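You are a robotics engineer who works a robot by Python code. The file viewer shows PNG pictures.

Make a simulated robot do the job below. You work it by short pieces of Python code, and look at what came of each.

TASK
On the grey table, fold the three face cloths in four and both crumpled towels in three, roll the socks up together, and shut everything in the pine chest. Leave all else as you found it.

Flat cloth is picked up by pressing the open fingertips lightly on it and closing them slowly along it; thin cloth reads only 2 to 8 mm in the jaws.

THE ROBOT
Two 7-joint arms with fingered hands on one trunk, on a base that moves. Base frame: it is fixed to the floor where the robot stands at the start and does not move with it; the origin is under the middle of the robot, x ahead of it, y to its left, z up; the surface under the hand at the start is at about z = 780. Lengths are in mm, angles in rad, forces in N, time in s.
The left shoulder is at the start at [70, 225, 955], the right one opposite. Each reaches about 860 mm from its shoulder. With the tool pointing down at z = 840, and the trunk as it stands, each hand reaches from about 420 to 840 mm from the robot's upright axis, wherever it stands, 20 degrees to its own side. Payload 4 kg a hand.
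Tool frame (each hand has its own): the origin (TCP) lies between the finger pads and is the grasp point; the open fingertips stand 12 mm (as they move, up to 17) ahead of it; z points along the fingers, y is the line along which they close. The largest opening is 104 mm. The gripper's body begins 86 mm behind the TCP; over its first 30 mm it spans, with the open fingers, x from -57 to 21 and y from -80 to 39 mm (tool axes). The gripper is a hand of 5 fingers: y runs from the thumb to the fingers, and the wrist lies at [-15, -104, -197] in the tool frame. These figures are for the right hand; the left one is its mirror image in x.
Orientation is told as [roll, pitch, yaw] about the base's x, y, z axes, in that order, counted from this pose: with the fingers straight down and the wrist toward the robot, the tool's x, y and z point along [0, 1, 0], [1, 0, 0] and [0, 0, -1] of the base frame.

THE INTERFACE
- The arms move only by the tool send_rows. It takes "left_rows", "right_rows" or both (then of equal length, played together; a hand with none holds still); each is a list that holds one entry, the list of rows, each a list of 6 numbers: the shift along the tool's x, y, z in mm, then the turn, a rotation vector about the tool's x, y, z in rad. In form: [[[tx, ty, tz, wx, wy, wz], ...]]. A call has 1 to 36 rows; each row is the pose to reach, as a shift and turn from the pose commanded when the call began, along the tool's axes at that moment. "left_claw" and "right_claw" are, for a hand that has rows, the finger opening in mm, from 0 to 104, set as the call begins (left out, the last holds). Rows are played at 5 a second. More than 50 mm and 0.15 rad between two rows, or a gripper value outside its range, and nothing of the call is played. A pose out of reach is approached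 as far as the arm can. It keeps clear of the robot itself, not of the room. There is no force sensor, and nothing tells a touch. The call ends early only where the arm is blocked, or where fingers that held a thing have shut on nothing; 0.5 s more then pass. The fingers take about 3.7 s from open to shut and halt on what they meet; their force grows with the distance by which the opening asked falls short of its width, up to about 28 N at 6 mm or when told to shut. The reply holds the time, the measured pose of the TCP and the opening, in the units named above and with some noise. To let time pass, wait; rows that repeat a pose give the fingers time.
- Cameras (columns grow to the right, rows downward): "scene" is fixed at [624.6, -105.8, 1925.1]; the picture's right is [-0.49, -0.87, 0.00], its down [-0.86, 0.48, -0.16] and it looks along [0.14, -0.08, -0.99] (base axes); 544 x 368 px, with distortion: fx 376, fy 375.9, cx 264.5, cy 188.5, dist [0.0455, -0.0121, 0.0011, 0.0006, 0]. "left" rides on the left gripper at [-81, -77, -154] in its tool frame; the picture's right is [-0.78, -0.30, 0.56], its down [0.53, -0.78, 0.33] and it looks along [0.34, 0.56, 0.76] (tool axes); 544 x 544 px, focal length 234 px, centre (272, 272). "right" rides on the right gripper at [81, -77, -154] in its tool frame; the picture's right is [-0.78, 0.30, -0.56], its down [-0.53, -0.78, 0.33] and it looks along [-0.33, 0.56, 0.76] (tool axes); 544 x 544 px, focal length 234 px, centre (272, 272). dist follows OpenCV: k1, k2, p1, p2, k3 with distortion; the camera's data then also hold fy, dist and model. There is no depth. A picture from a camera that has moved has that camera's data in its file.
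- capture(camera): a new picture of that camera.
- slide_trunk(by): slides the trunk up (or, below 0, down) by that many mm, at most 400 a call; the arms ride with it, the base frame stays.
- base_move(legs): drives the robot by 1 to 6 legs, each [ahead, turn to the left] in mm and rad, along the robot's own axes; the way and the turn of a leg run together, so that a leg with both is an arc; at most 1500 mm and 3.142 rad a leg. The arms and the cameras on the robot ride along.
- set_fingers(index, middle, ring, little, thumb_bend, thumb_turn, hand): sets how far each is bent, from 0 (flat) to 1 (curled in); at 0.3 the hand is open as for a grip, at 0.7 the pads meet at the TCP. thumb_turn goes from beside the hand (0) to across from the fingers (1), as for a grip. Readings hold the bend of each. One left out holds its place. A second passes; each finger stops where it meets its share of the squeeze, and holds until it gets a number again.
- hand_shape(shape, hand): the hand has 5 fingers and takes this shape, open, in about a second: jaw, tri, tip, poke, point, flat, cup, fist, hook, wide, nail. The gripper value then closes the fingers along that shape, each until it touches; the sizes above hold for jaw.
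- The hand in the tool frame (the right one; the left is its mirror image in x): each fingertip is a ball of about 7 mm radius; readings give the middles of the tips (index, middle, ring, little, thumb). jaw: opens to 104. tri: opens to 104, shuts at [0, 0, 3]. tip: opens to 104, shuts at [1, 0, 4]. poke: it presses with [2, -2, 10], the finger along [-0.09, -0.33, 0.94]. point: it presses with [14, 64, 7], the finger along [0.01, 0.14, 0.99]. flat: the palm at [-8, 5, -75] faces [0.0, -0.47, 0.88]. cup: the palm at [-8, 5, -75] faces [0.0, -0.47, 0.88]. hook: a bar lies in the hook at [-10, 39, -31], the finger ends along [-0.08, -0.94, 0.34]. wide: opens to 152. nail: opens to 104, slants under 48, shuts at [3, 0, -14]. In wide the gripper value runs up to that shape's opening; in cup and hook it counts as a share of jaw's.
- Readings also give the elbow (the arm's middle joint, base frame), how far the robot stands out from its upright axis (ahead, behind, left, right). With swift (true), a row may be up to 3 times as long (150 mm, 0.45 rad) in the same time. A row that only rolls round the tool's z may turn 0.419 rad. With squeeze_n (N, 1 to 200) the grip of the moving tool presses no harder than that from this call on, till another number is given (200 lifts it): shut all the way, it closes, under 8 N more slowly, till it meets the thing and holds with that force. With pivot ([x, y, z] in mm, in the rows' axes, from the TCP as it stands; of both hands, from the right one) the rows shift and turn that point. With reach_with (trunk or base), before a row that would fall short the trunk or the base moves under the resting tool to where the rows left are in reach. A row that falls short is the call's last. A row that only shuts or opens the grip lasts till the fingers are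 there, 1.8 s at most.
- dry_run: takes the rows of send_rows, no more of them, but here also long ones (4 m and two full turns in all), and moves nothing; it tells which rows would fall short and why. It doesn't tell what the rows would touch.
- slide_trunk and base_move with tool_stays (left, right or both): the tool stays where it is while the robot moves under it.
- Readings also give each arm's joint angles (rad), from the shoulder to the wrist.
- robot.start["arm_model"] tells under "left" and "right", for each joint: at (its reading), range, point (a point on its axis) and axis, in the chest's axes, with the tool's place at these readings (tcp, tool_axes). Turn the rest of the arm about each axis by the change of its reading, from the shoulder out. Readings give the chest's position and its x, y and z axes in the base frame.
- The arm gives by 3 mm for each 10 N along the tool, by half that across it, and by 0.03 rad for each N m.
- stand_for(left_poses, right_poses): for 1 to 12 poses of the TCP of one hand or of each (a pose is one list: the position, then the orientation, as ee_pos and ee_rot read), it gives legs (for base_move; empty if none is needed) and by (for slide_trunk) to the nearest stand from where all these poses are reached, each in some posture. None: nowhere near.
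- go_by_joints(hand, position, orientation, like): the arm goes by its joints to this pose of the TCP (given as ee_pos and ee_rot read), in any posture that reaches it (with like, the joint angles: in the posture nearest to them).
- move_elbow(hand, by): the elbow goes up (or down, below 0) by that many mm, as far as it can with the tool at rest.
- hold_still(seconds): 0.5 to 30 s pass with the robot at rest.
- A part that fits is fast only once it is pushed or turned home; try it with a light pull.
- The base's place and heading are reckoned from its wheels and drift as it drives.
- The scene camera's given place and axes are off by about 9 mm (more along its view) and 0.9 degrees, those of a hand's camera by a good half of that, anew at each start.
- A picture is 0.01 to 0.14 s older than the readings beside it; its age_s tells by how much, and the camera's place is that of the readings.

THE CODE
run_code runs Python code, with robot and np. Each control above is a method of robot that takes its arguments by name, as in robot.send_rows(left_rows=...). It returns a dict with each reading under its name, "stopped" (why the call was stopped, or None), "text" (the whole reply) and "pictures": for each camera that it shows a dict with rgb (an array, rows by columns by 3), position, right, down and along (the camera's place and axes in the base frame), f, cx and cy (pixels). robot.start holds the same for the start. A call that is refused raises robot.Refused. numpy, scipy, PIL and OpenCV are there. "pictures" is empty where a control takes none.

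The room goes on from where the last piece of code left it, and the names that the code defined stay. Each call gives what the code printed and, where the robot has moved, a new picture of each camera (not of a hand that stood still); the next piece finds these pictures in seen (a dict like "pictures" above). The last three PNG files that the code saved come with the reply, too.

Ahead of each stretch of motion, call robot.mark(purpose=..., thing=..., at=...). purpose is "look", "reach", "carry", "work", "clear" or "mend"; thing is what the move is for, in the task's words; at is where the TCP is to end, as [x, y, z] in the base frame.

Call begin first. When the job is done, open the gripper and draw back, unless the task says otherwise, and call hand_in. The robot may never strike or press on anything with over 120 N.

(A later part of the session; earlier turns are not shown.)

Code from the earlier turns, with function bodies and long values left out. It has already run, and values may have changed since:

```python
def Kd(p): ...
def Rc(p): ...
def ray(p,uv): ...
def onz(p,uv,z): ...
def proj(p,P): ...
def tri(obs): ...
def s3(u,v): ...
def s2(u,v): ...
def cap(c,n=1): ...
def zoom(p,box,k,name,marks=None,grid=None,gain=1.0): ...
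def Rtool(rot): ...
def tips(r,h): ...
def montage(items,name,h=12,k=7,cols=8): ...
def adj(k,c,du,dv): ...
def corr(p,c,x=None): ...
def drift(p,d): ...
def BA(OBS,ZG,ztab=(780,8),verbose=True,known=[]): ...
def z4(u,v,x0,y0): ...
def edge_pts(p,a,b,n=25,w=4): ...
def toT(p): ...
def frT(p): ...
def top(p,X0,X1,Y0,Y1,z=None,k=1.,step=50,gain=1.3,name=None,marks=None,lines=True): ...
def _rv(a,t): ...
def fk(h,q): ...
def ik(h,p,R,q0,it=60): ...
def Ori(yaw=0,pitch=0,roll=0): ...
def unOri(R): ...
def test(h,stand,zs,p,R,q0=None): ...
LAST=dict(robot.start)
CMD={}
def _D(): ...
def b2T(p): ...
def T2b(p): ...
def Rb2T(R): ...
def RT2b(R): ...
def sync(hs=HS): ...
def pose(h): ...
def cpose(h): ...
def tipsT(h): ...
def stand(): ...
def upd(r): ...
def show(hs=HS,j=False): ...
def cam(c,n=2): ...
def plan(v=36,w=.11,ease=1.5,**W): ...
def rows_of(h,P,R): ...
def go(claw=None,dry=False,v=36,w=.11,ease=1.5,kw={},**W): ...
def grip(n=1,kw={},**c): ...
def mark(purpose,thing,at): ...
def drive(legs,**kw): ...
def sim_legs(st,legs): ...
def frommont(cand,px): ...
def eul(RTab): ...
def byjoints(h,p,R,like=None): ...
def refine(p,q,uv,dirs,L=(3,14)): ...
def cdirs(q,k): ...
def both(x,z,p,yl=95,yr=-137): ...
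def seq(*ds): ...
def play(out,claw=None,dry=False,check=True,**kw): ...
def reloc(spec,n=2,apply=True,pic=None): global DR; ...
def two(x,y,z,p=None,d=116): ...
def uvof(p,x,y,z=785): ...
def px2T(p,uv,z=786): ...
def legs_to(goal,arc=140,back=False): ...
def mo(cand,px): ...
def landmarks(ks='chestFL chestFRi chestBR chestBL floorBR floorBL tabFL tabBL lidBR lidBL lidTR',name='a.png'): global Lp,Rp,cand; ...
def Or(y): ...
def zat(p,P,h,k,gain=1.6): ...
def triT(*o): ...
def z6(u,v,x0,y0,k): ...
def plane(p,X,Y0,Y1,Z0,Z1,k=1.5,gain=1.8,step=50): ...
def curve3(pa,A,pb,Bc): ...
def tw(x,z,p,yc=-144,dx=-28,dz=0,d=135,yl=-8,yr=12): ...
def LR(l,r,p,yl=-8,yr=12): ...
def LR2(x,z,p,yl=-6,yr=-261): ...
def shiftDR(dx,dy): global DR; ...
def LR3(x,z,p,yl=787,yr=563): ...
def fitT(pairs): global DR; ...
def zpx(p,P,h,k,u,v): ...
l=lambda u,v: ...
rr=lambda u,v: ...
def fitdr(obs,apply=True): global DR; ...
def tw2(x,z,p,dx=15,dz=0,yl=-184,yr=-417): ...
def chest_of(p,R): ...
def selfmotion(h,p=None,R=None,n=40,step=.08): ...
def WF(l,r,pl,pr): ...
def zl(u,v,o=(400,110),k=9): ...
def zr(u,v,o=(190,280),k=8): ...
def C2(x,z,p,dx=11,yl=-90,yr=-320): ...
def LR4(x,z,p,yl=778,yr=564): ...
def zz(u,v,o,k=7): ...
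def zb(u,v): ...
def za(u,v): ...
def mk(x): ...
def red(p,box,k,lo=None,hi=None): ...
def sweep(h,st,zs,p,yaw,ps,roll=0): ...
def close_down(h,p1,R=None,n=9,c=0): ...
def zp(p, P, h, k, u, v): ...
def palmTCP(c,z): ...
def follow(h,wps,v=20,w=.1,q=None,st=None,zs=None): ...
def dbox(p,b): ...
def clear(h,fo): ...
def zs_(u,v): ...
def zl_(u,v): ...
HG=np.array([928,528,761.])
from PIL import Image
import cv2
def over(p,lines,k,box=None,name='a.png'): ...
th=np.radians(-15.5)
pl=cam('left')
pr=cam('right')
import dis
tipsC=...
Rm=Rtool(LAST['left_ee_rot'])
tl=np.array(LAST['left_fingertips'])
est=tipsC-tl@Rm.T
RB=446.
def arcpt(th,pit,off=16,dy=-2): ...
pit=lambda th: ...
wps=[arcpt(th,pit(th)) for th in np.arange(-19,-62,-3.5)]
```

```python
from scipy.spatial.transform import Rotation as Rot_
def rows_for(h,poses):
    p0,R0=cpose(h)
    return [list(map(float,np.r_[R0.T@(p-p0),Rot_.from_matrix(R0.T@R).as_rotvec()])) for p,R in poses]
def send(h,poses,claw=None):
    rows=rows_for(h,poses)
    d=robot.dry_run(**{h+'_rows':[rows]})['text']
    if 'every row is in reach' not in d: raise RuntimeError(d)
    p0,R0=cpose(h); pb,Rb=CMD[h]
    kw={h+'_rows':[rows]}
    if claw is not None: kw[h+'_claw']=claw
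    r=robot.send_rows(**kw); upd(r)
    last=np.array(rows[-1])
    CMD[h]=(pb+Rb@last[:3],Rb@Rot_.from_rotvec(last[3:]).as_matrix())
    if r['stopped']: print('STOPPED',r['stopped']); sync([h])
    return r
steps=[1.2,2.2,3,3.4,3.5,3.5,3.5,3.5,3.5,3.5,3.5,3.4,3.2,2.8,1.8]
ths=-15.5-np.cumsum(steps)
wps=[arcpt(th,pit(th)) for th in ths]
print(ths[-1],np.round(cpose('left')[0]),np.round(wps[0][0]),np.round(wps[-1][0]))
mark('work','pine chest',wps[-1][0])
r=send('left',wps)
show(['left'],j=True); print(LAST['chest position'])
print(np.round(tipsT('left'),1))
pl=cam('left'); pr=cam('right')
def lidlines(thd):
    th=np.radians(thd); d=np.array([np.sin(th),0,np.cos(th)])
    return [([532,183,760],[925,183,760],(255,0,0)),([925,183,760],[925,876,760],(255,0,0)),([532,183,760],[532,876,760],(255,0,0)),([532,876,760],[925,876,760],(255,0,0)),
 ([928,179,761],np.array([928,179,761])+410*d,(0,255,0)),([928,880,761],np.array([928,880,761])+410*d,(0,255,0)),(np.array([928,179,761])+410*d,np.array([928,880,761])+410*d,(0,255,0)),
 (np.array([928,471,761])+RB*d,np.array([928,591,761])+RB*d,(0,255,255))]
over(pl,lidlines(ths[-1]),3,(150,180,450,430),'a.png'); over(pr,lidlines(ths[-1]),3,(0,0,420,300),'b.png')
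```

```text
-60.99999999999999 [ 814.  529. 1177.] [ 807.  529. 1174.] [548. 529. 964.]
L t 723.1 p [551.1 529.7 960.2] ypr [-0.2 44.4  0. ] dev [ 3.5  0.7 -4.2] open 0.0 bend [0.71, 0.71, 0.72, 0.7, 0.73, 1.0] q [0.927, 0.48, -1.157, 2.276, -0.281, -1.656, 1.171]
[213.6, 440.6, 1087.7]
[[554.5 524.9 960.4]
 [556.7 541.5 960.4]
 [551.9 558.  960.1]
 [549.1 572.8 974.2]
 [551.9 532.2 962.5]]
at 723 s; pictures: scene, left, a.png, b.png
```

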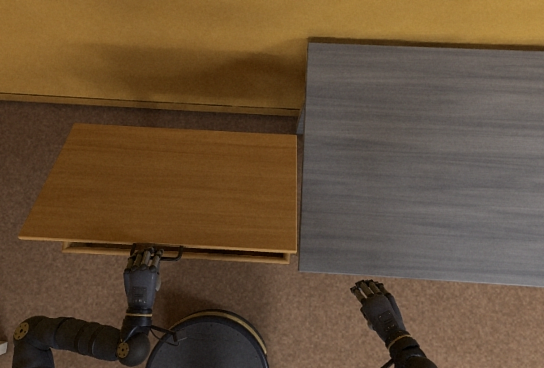

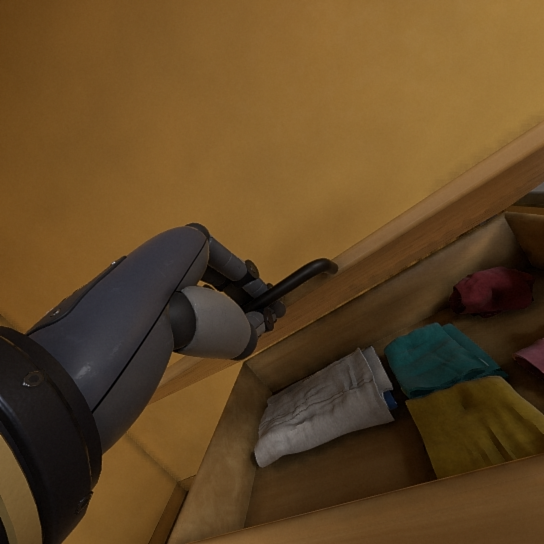

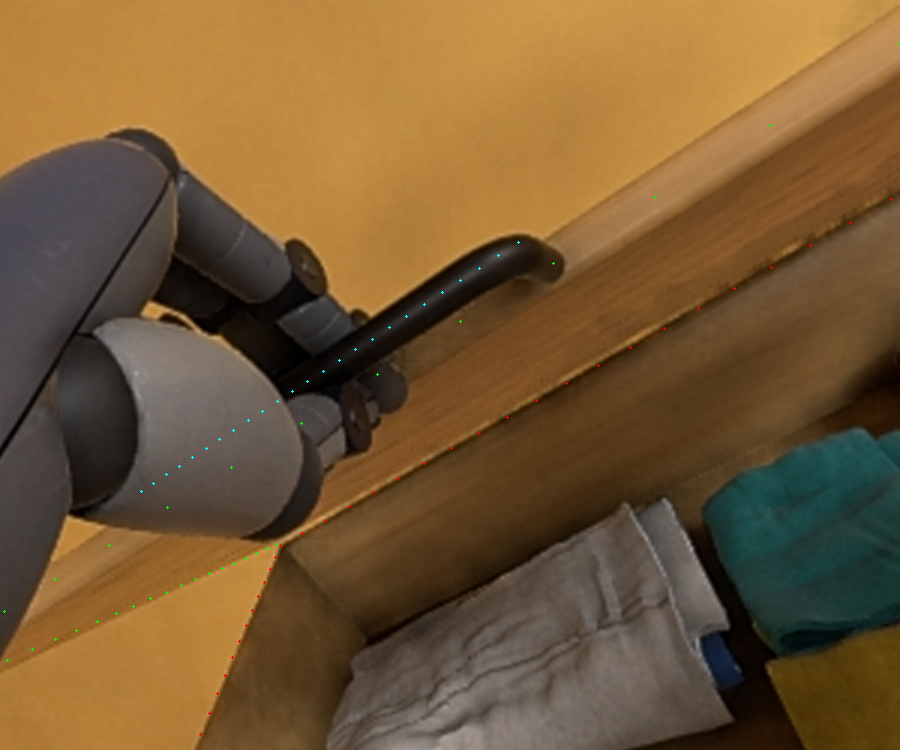

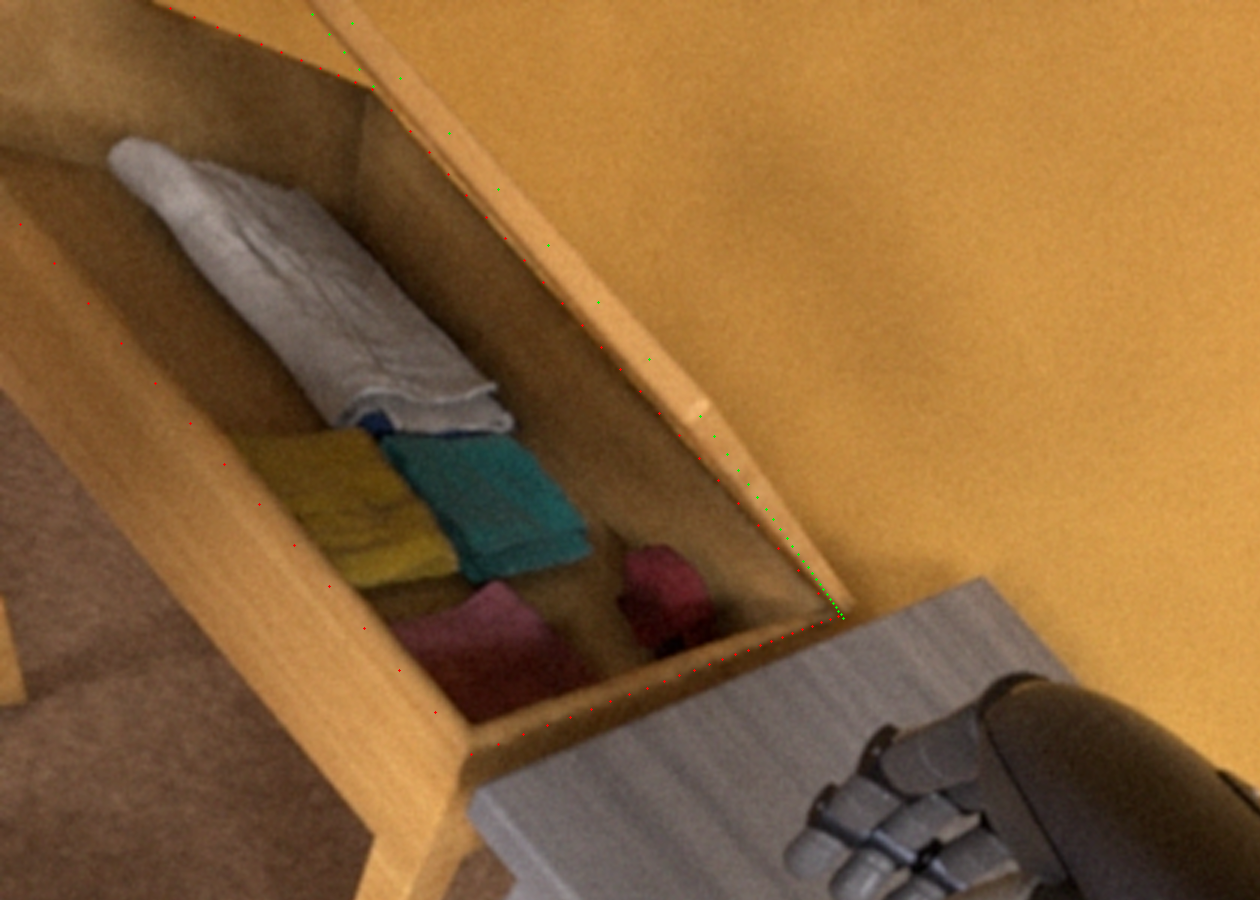

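```python
steps=[1.5,2.6,3.2,3.3,3.3,3.2,3.0,2.6,2.0,1.5,1.0,0.7,0.4,0.2]
ths=-61-np.cumsum(steps)
wps=[]
for th in ths:
    RB=float(np.interp(-th,[61,68,89.5],[446,441.5,441]))
    wps.append(arcpt(th,pit(th)))
print(ths[-1],np.round(wps[0][0]),np.round(wps[-1][0]))
mark('work','pine chest',wps[-1][0])
r=send('left',wps)
show(['left'],j=True); print(LAST['chest position'])
print(np.round(tipsT('left'),1))
pl=cam('left'); pr=cam('right')
def big(p,k,box,name,g=1.4):
    im=cv2.resize(p['rgb'],None,fx=k,fy=k,interpolation=cv2.INTER_CUBIC)
    im=np.clip(im.astype(float)*g,0,255).astype(np.uint8)
    Image.fromarray(im).crop(tuple(int(x*k) for x in box)).save(name)
big(pl,3,(130,150,544,450),'a.png'); big(pr,3,(0,0,420,300),'b.png',1.1)
```

```text
-89.5 [543. 529. 954.] [498. 529. 753.]
L t 726.2 p [500.2 529.6 752.3] ypr [-0.5 50.1  0.3] dev [ 2.2  0.6 -0.7] open 0.0 bend [0.71, 0.71, 0.72, 0.71, 0.73, 1.0] q [0.56, 0.536, -1.511, 1.979, -0.937, -1.466, 1.641]
[212.3, 441.3, 1088.1]
[[503.6 524.8 752.9]
 [505.7 541.4 753.1]
 [501.1 557.9 752.3]
 [494.6 572.3 764.6]
 [501.6 530.8 755.6]]
at 726 s; pictures: scene, left, a.png, b.png
```

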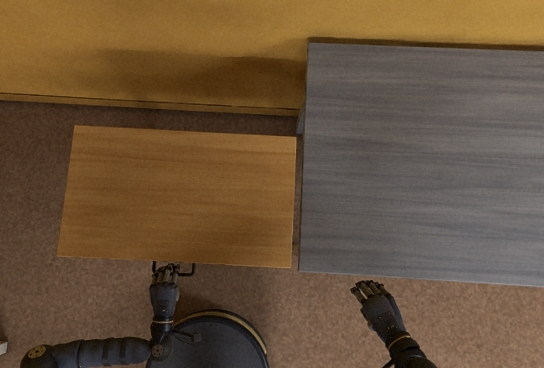

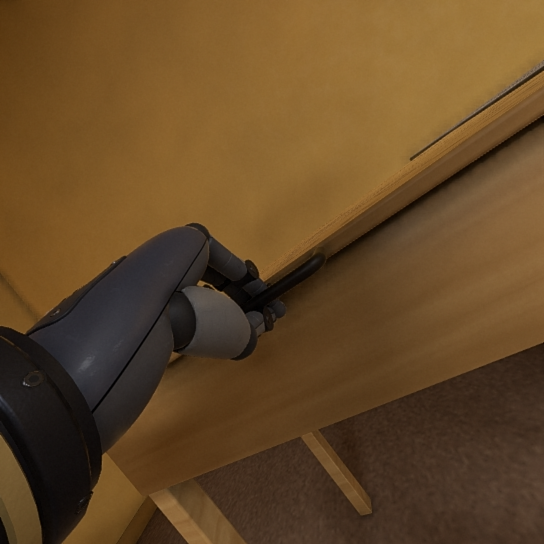

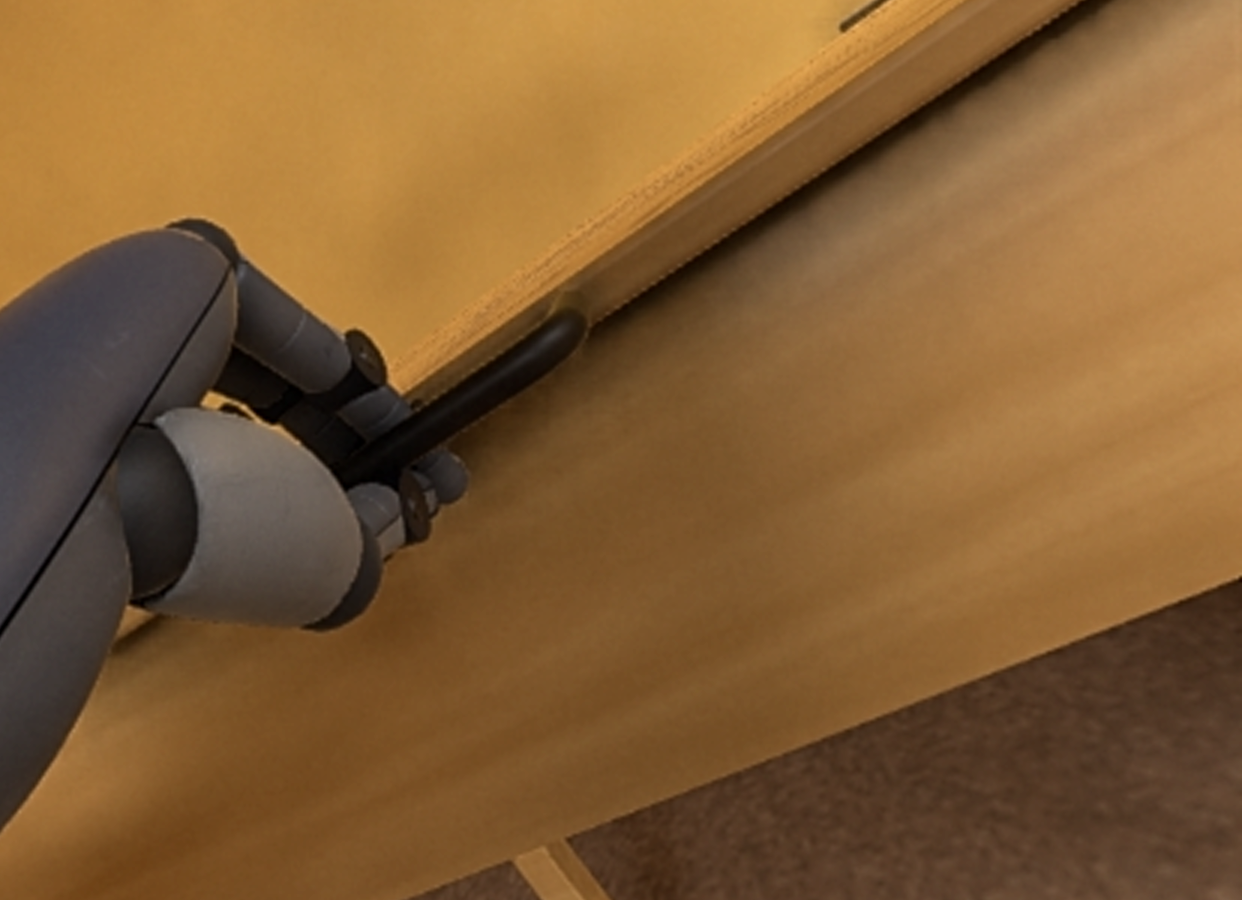

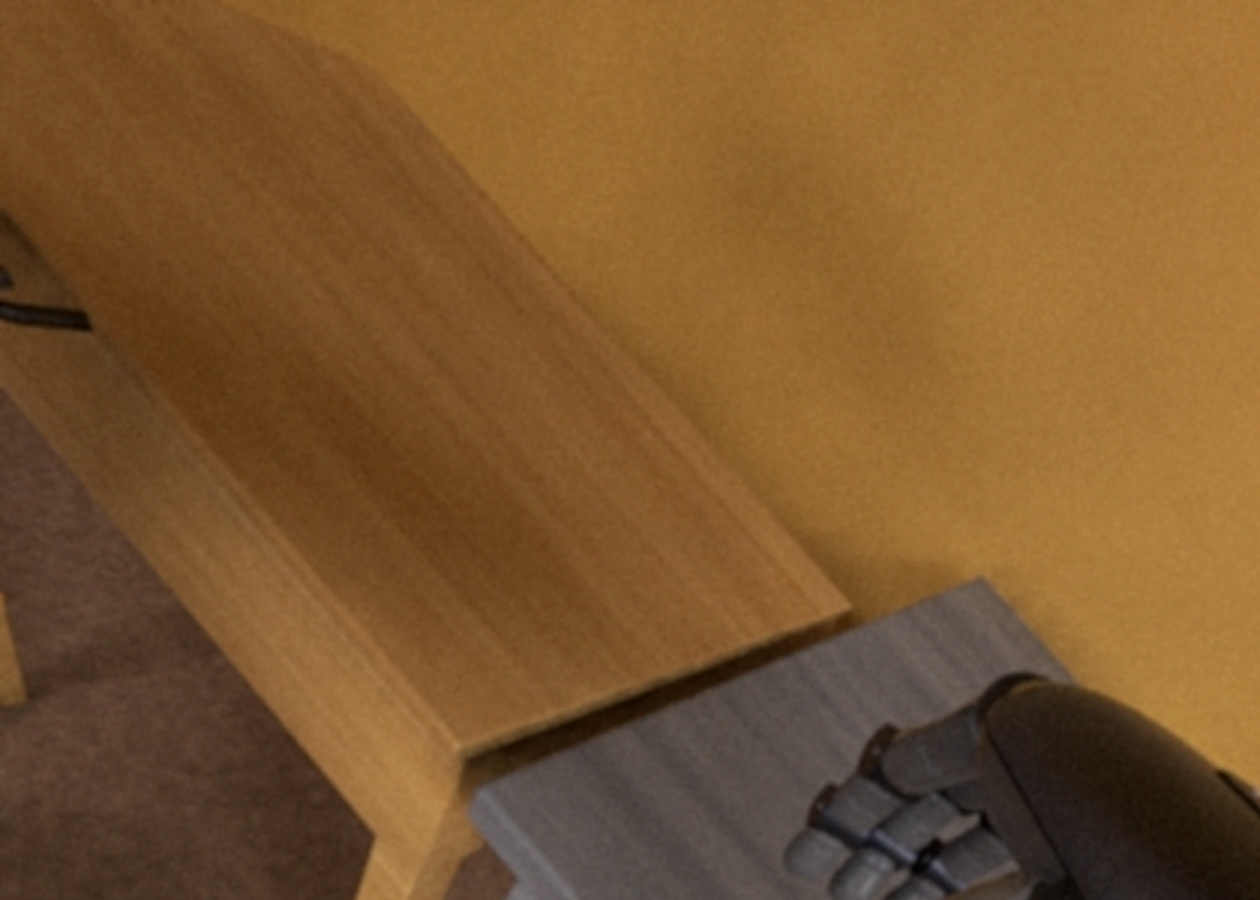

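```python
p0,R0=cpose('left'); tz_=R0[:,2]
poses=[(p0-s*tz_+np.array([0,0,0.5]),R0) for s in (0.3,1.5,4,8,14,22,33,46)]
pe=poses[-1][0]
for dx,dy,dz in [(-10,2,14),(-17,6,32),(-22,11,52),(-25,16,70),(-26,19,82),(-26,20,86)]:
    poses.append((pe+np.array([dx,dy,dz]),R0))
mark('clear','pine chest',poses[-1][0])
r=send('left',poses,claw=32)
show(['left','right'],j=True); print(r['stopped'])
pl=cam('left'); pr=cam('right'); ps=cam('scene')
big(pl,3,(130,150,544,544),'a.png'); over(pr,lidlines(-90)[:4],3,(0,0,420,300),'b.png'); big(ps,3,(0,60,544,368),'c.png',1.1)
```

```text
L t 730.2 p [437.5 549.1 868.5] ypr [ 0.  49.9  0.2] dev [ 0.8  0.1 -0.6] open 33.7 bend [0.58, 0.57, 0.57, 0.58, 0.57, 1.0] q [0.592, 0.593, -1.485, 2.431, -0.887, -1.703, 1.319]
R t 730.2 p [455.8  11.7 934.9] ypr [24.7 12.2  3.1] dev [-2.5  0.3  1.4] open 41.1 bend [0.55, 0.55, 0.54, 0.54, 0.54, 1.0] q [1.953, 1.77, -1.836, 1.855, 1.922, -0.92, -0.454]
None
at 730 s; pictures: scene, left, a.png, b.png, c.png
```

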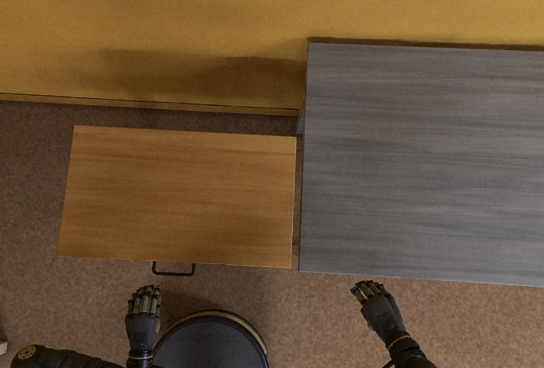

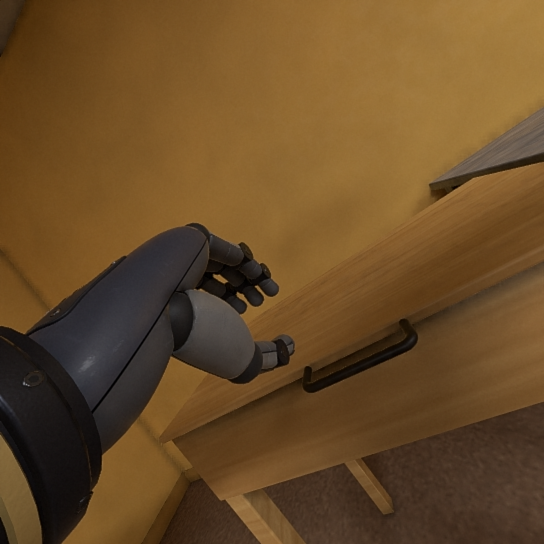

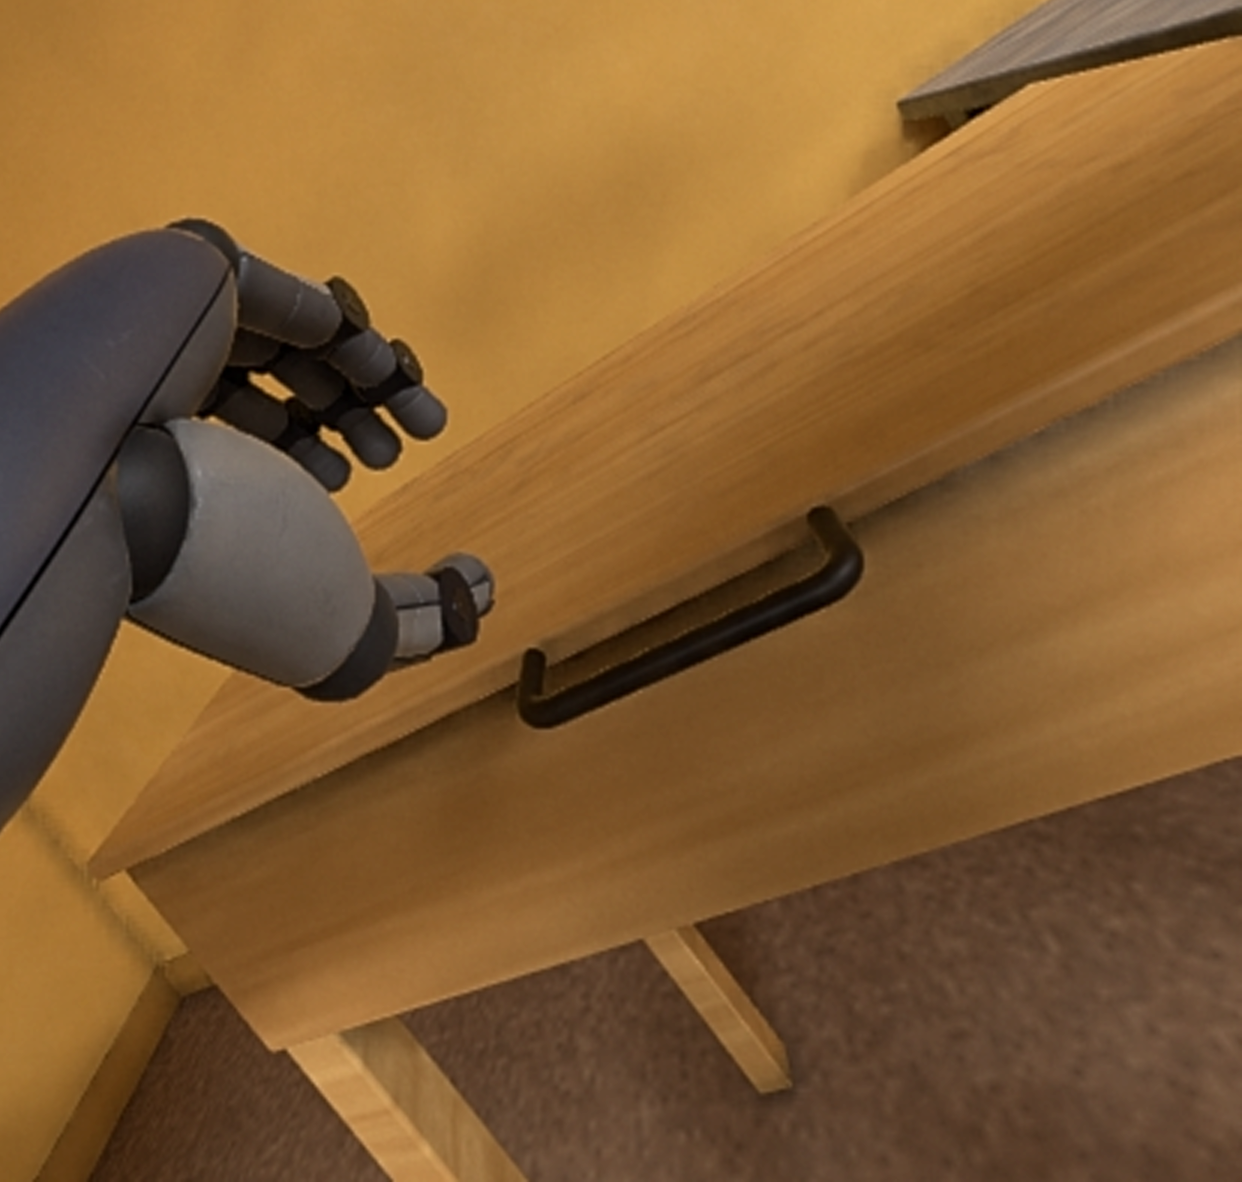

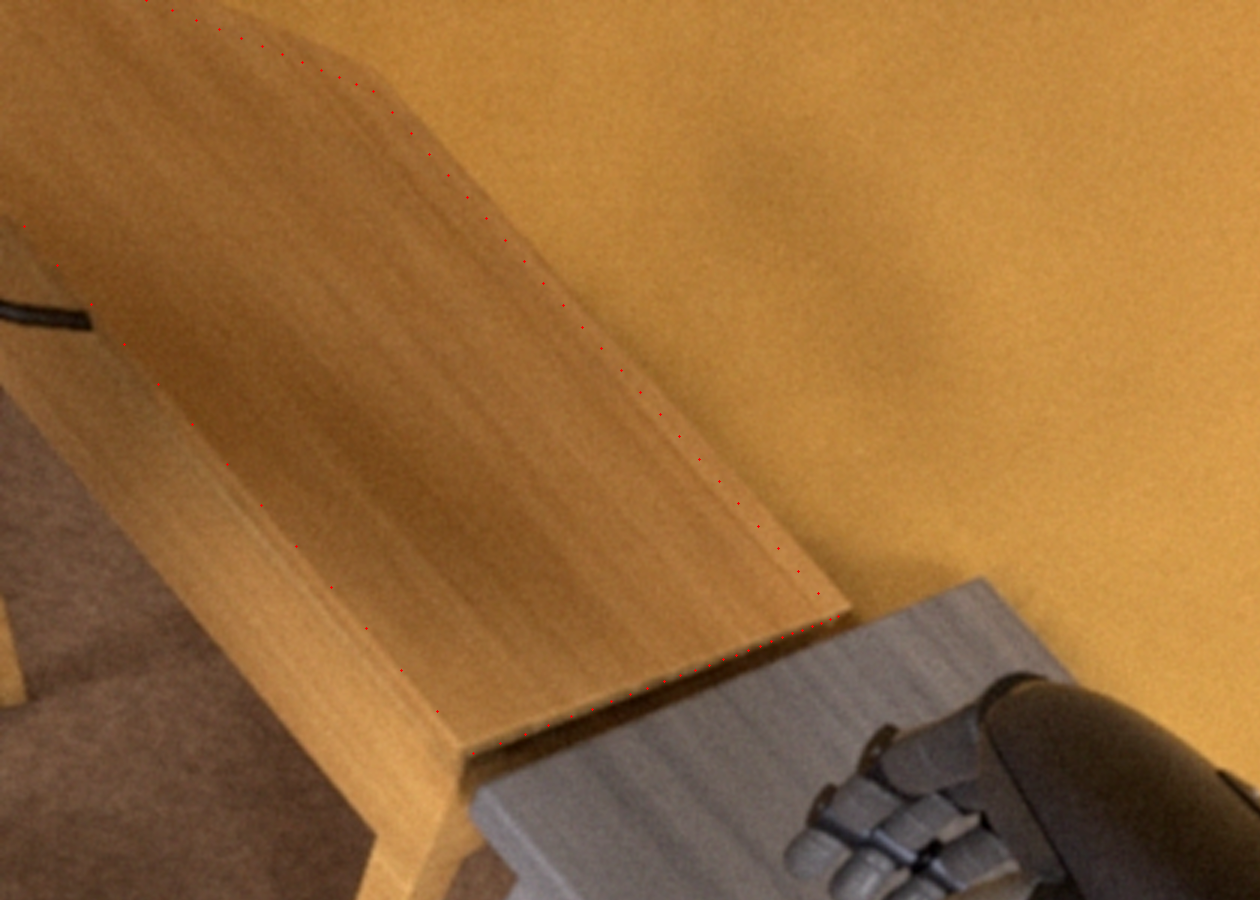

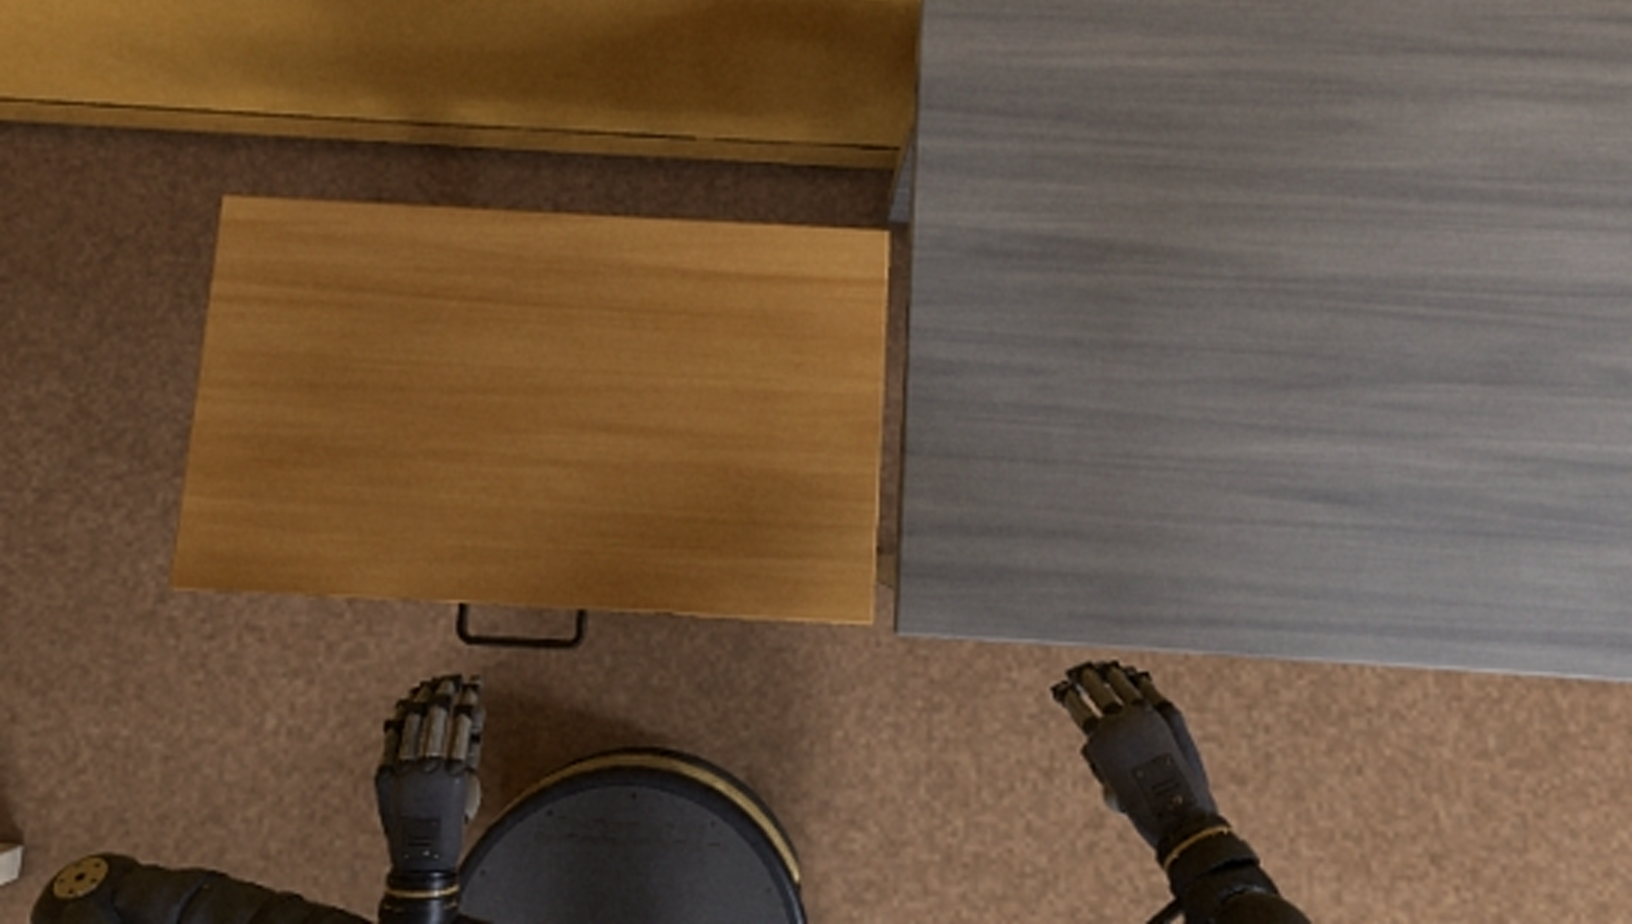

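Request:
hand_in()

```text
Handed in.
```

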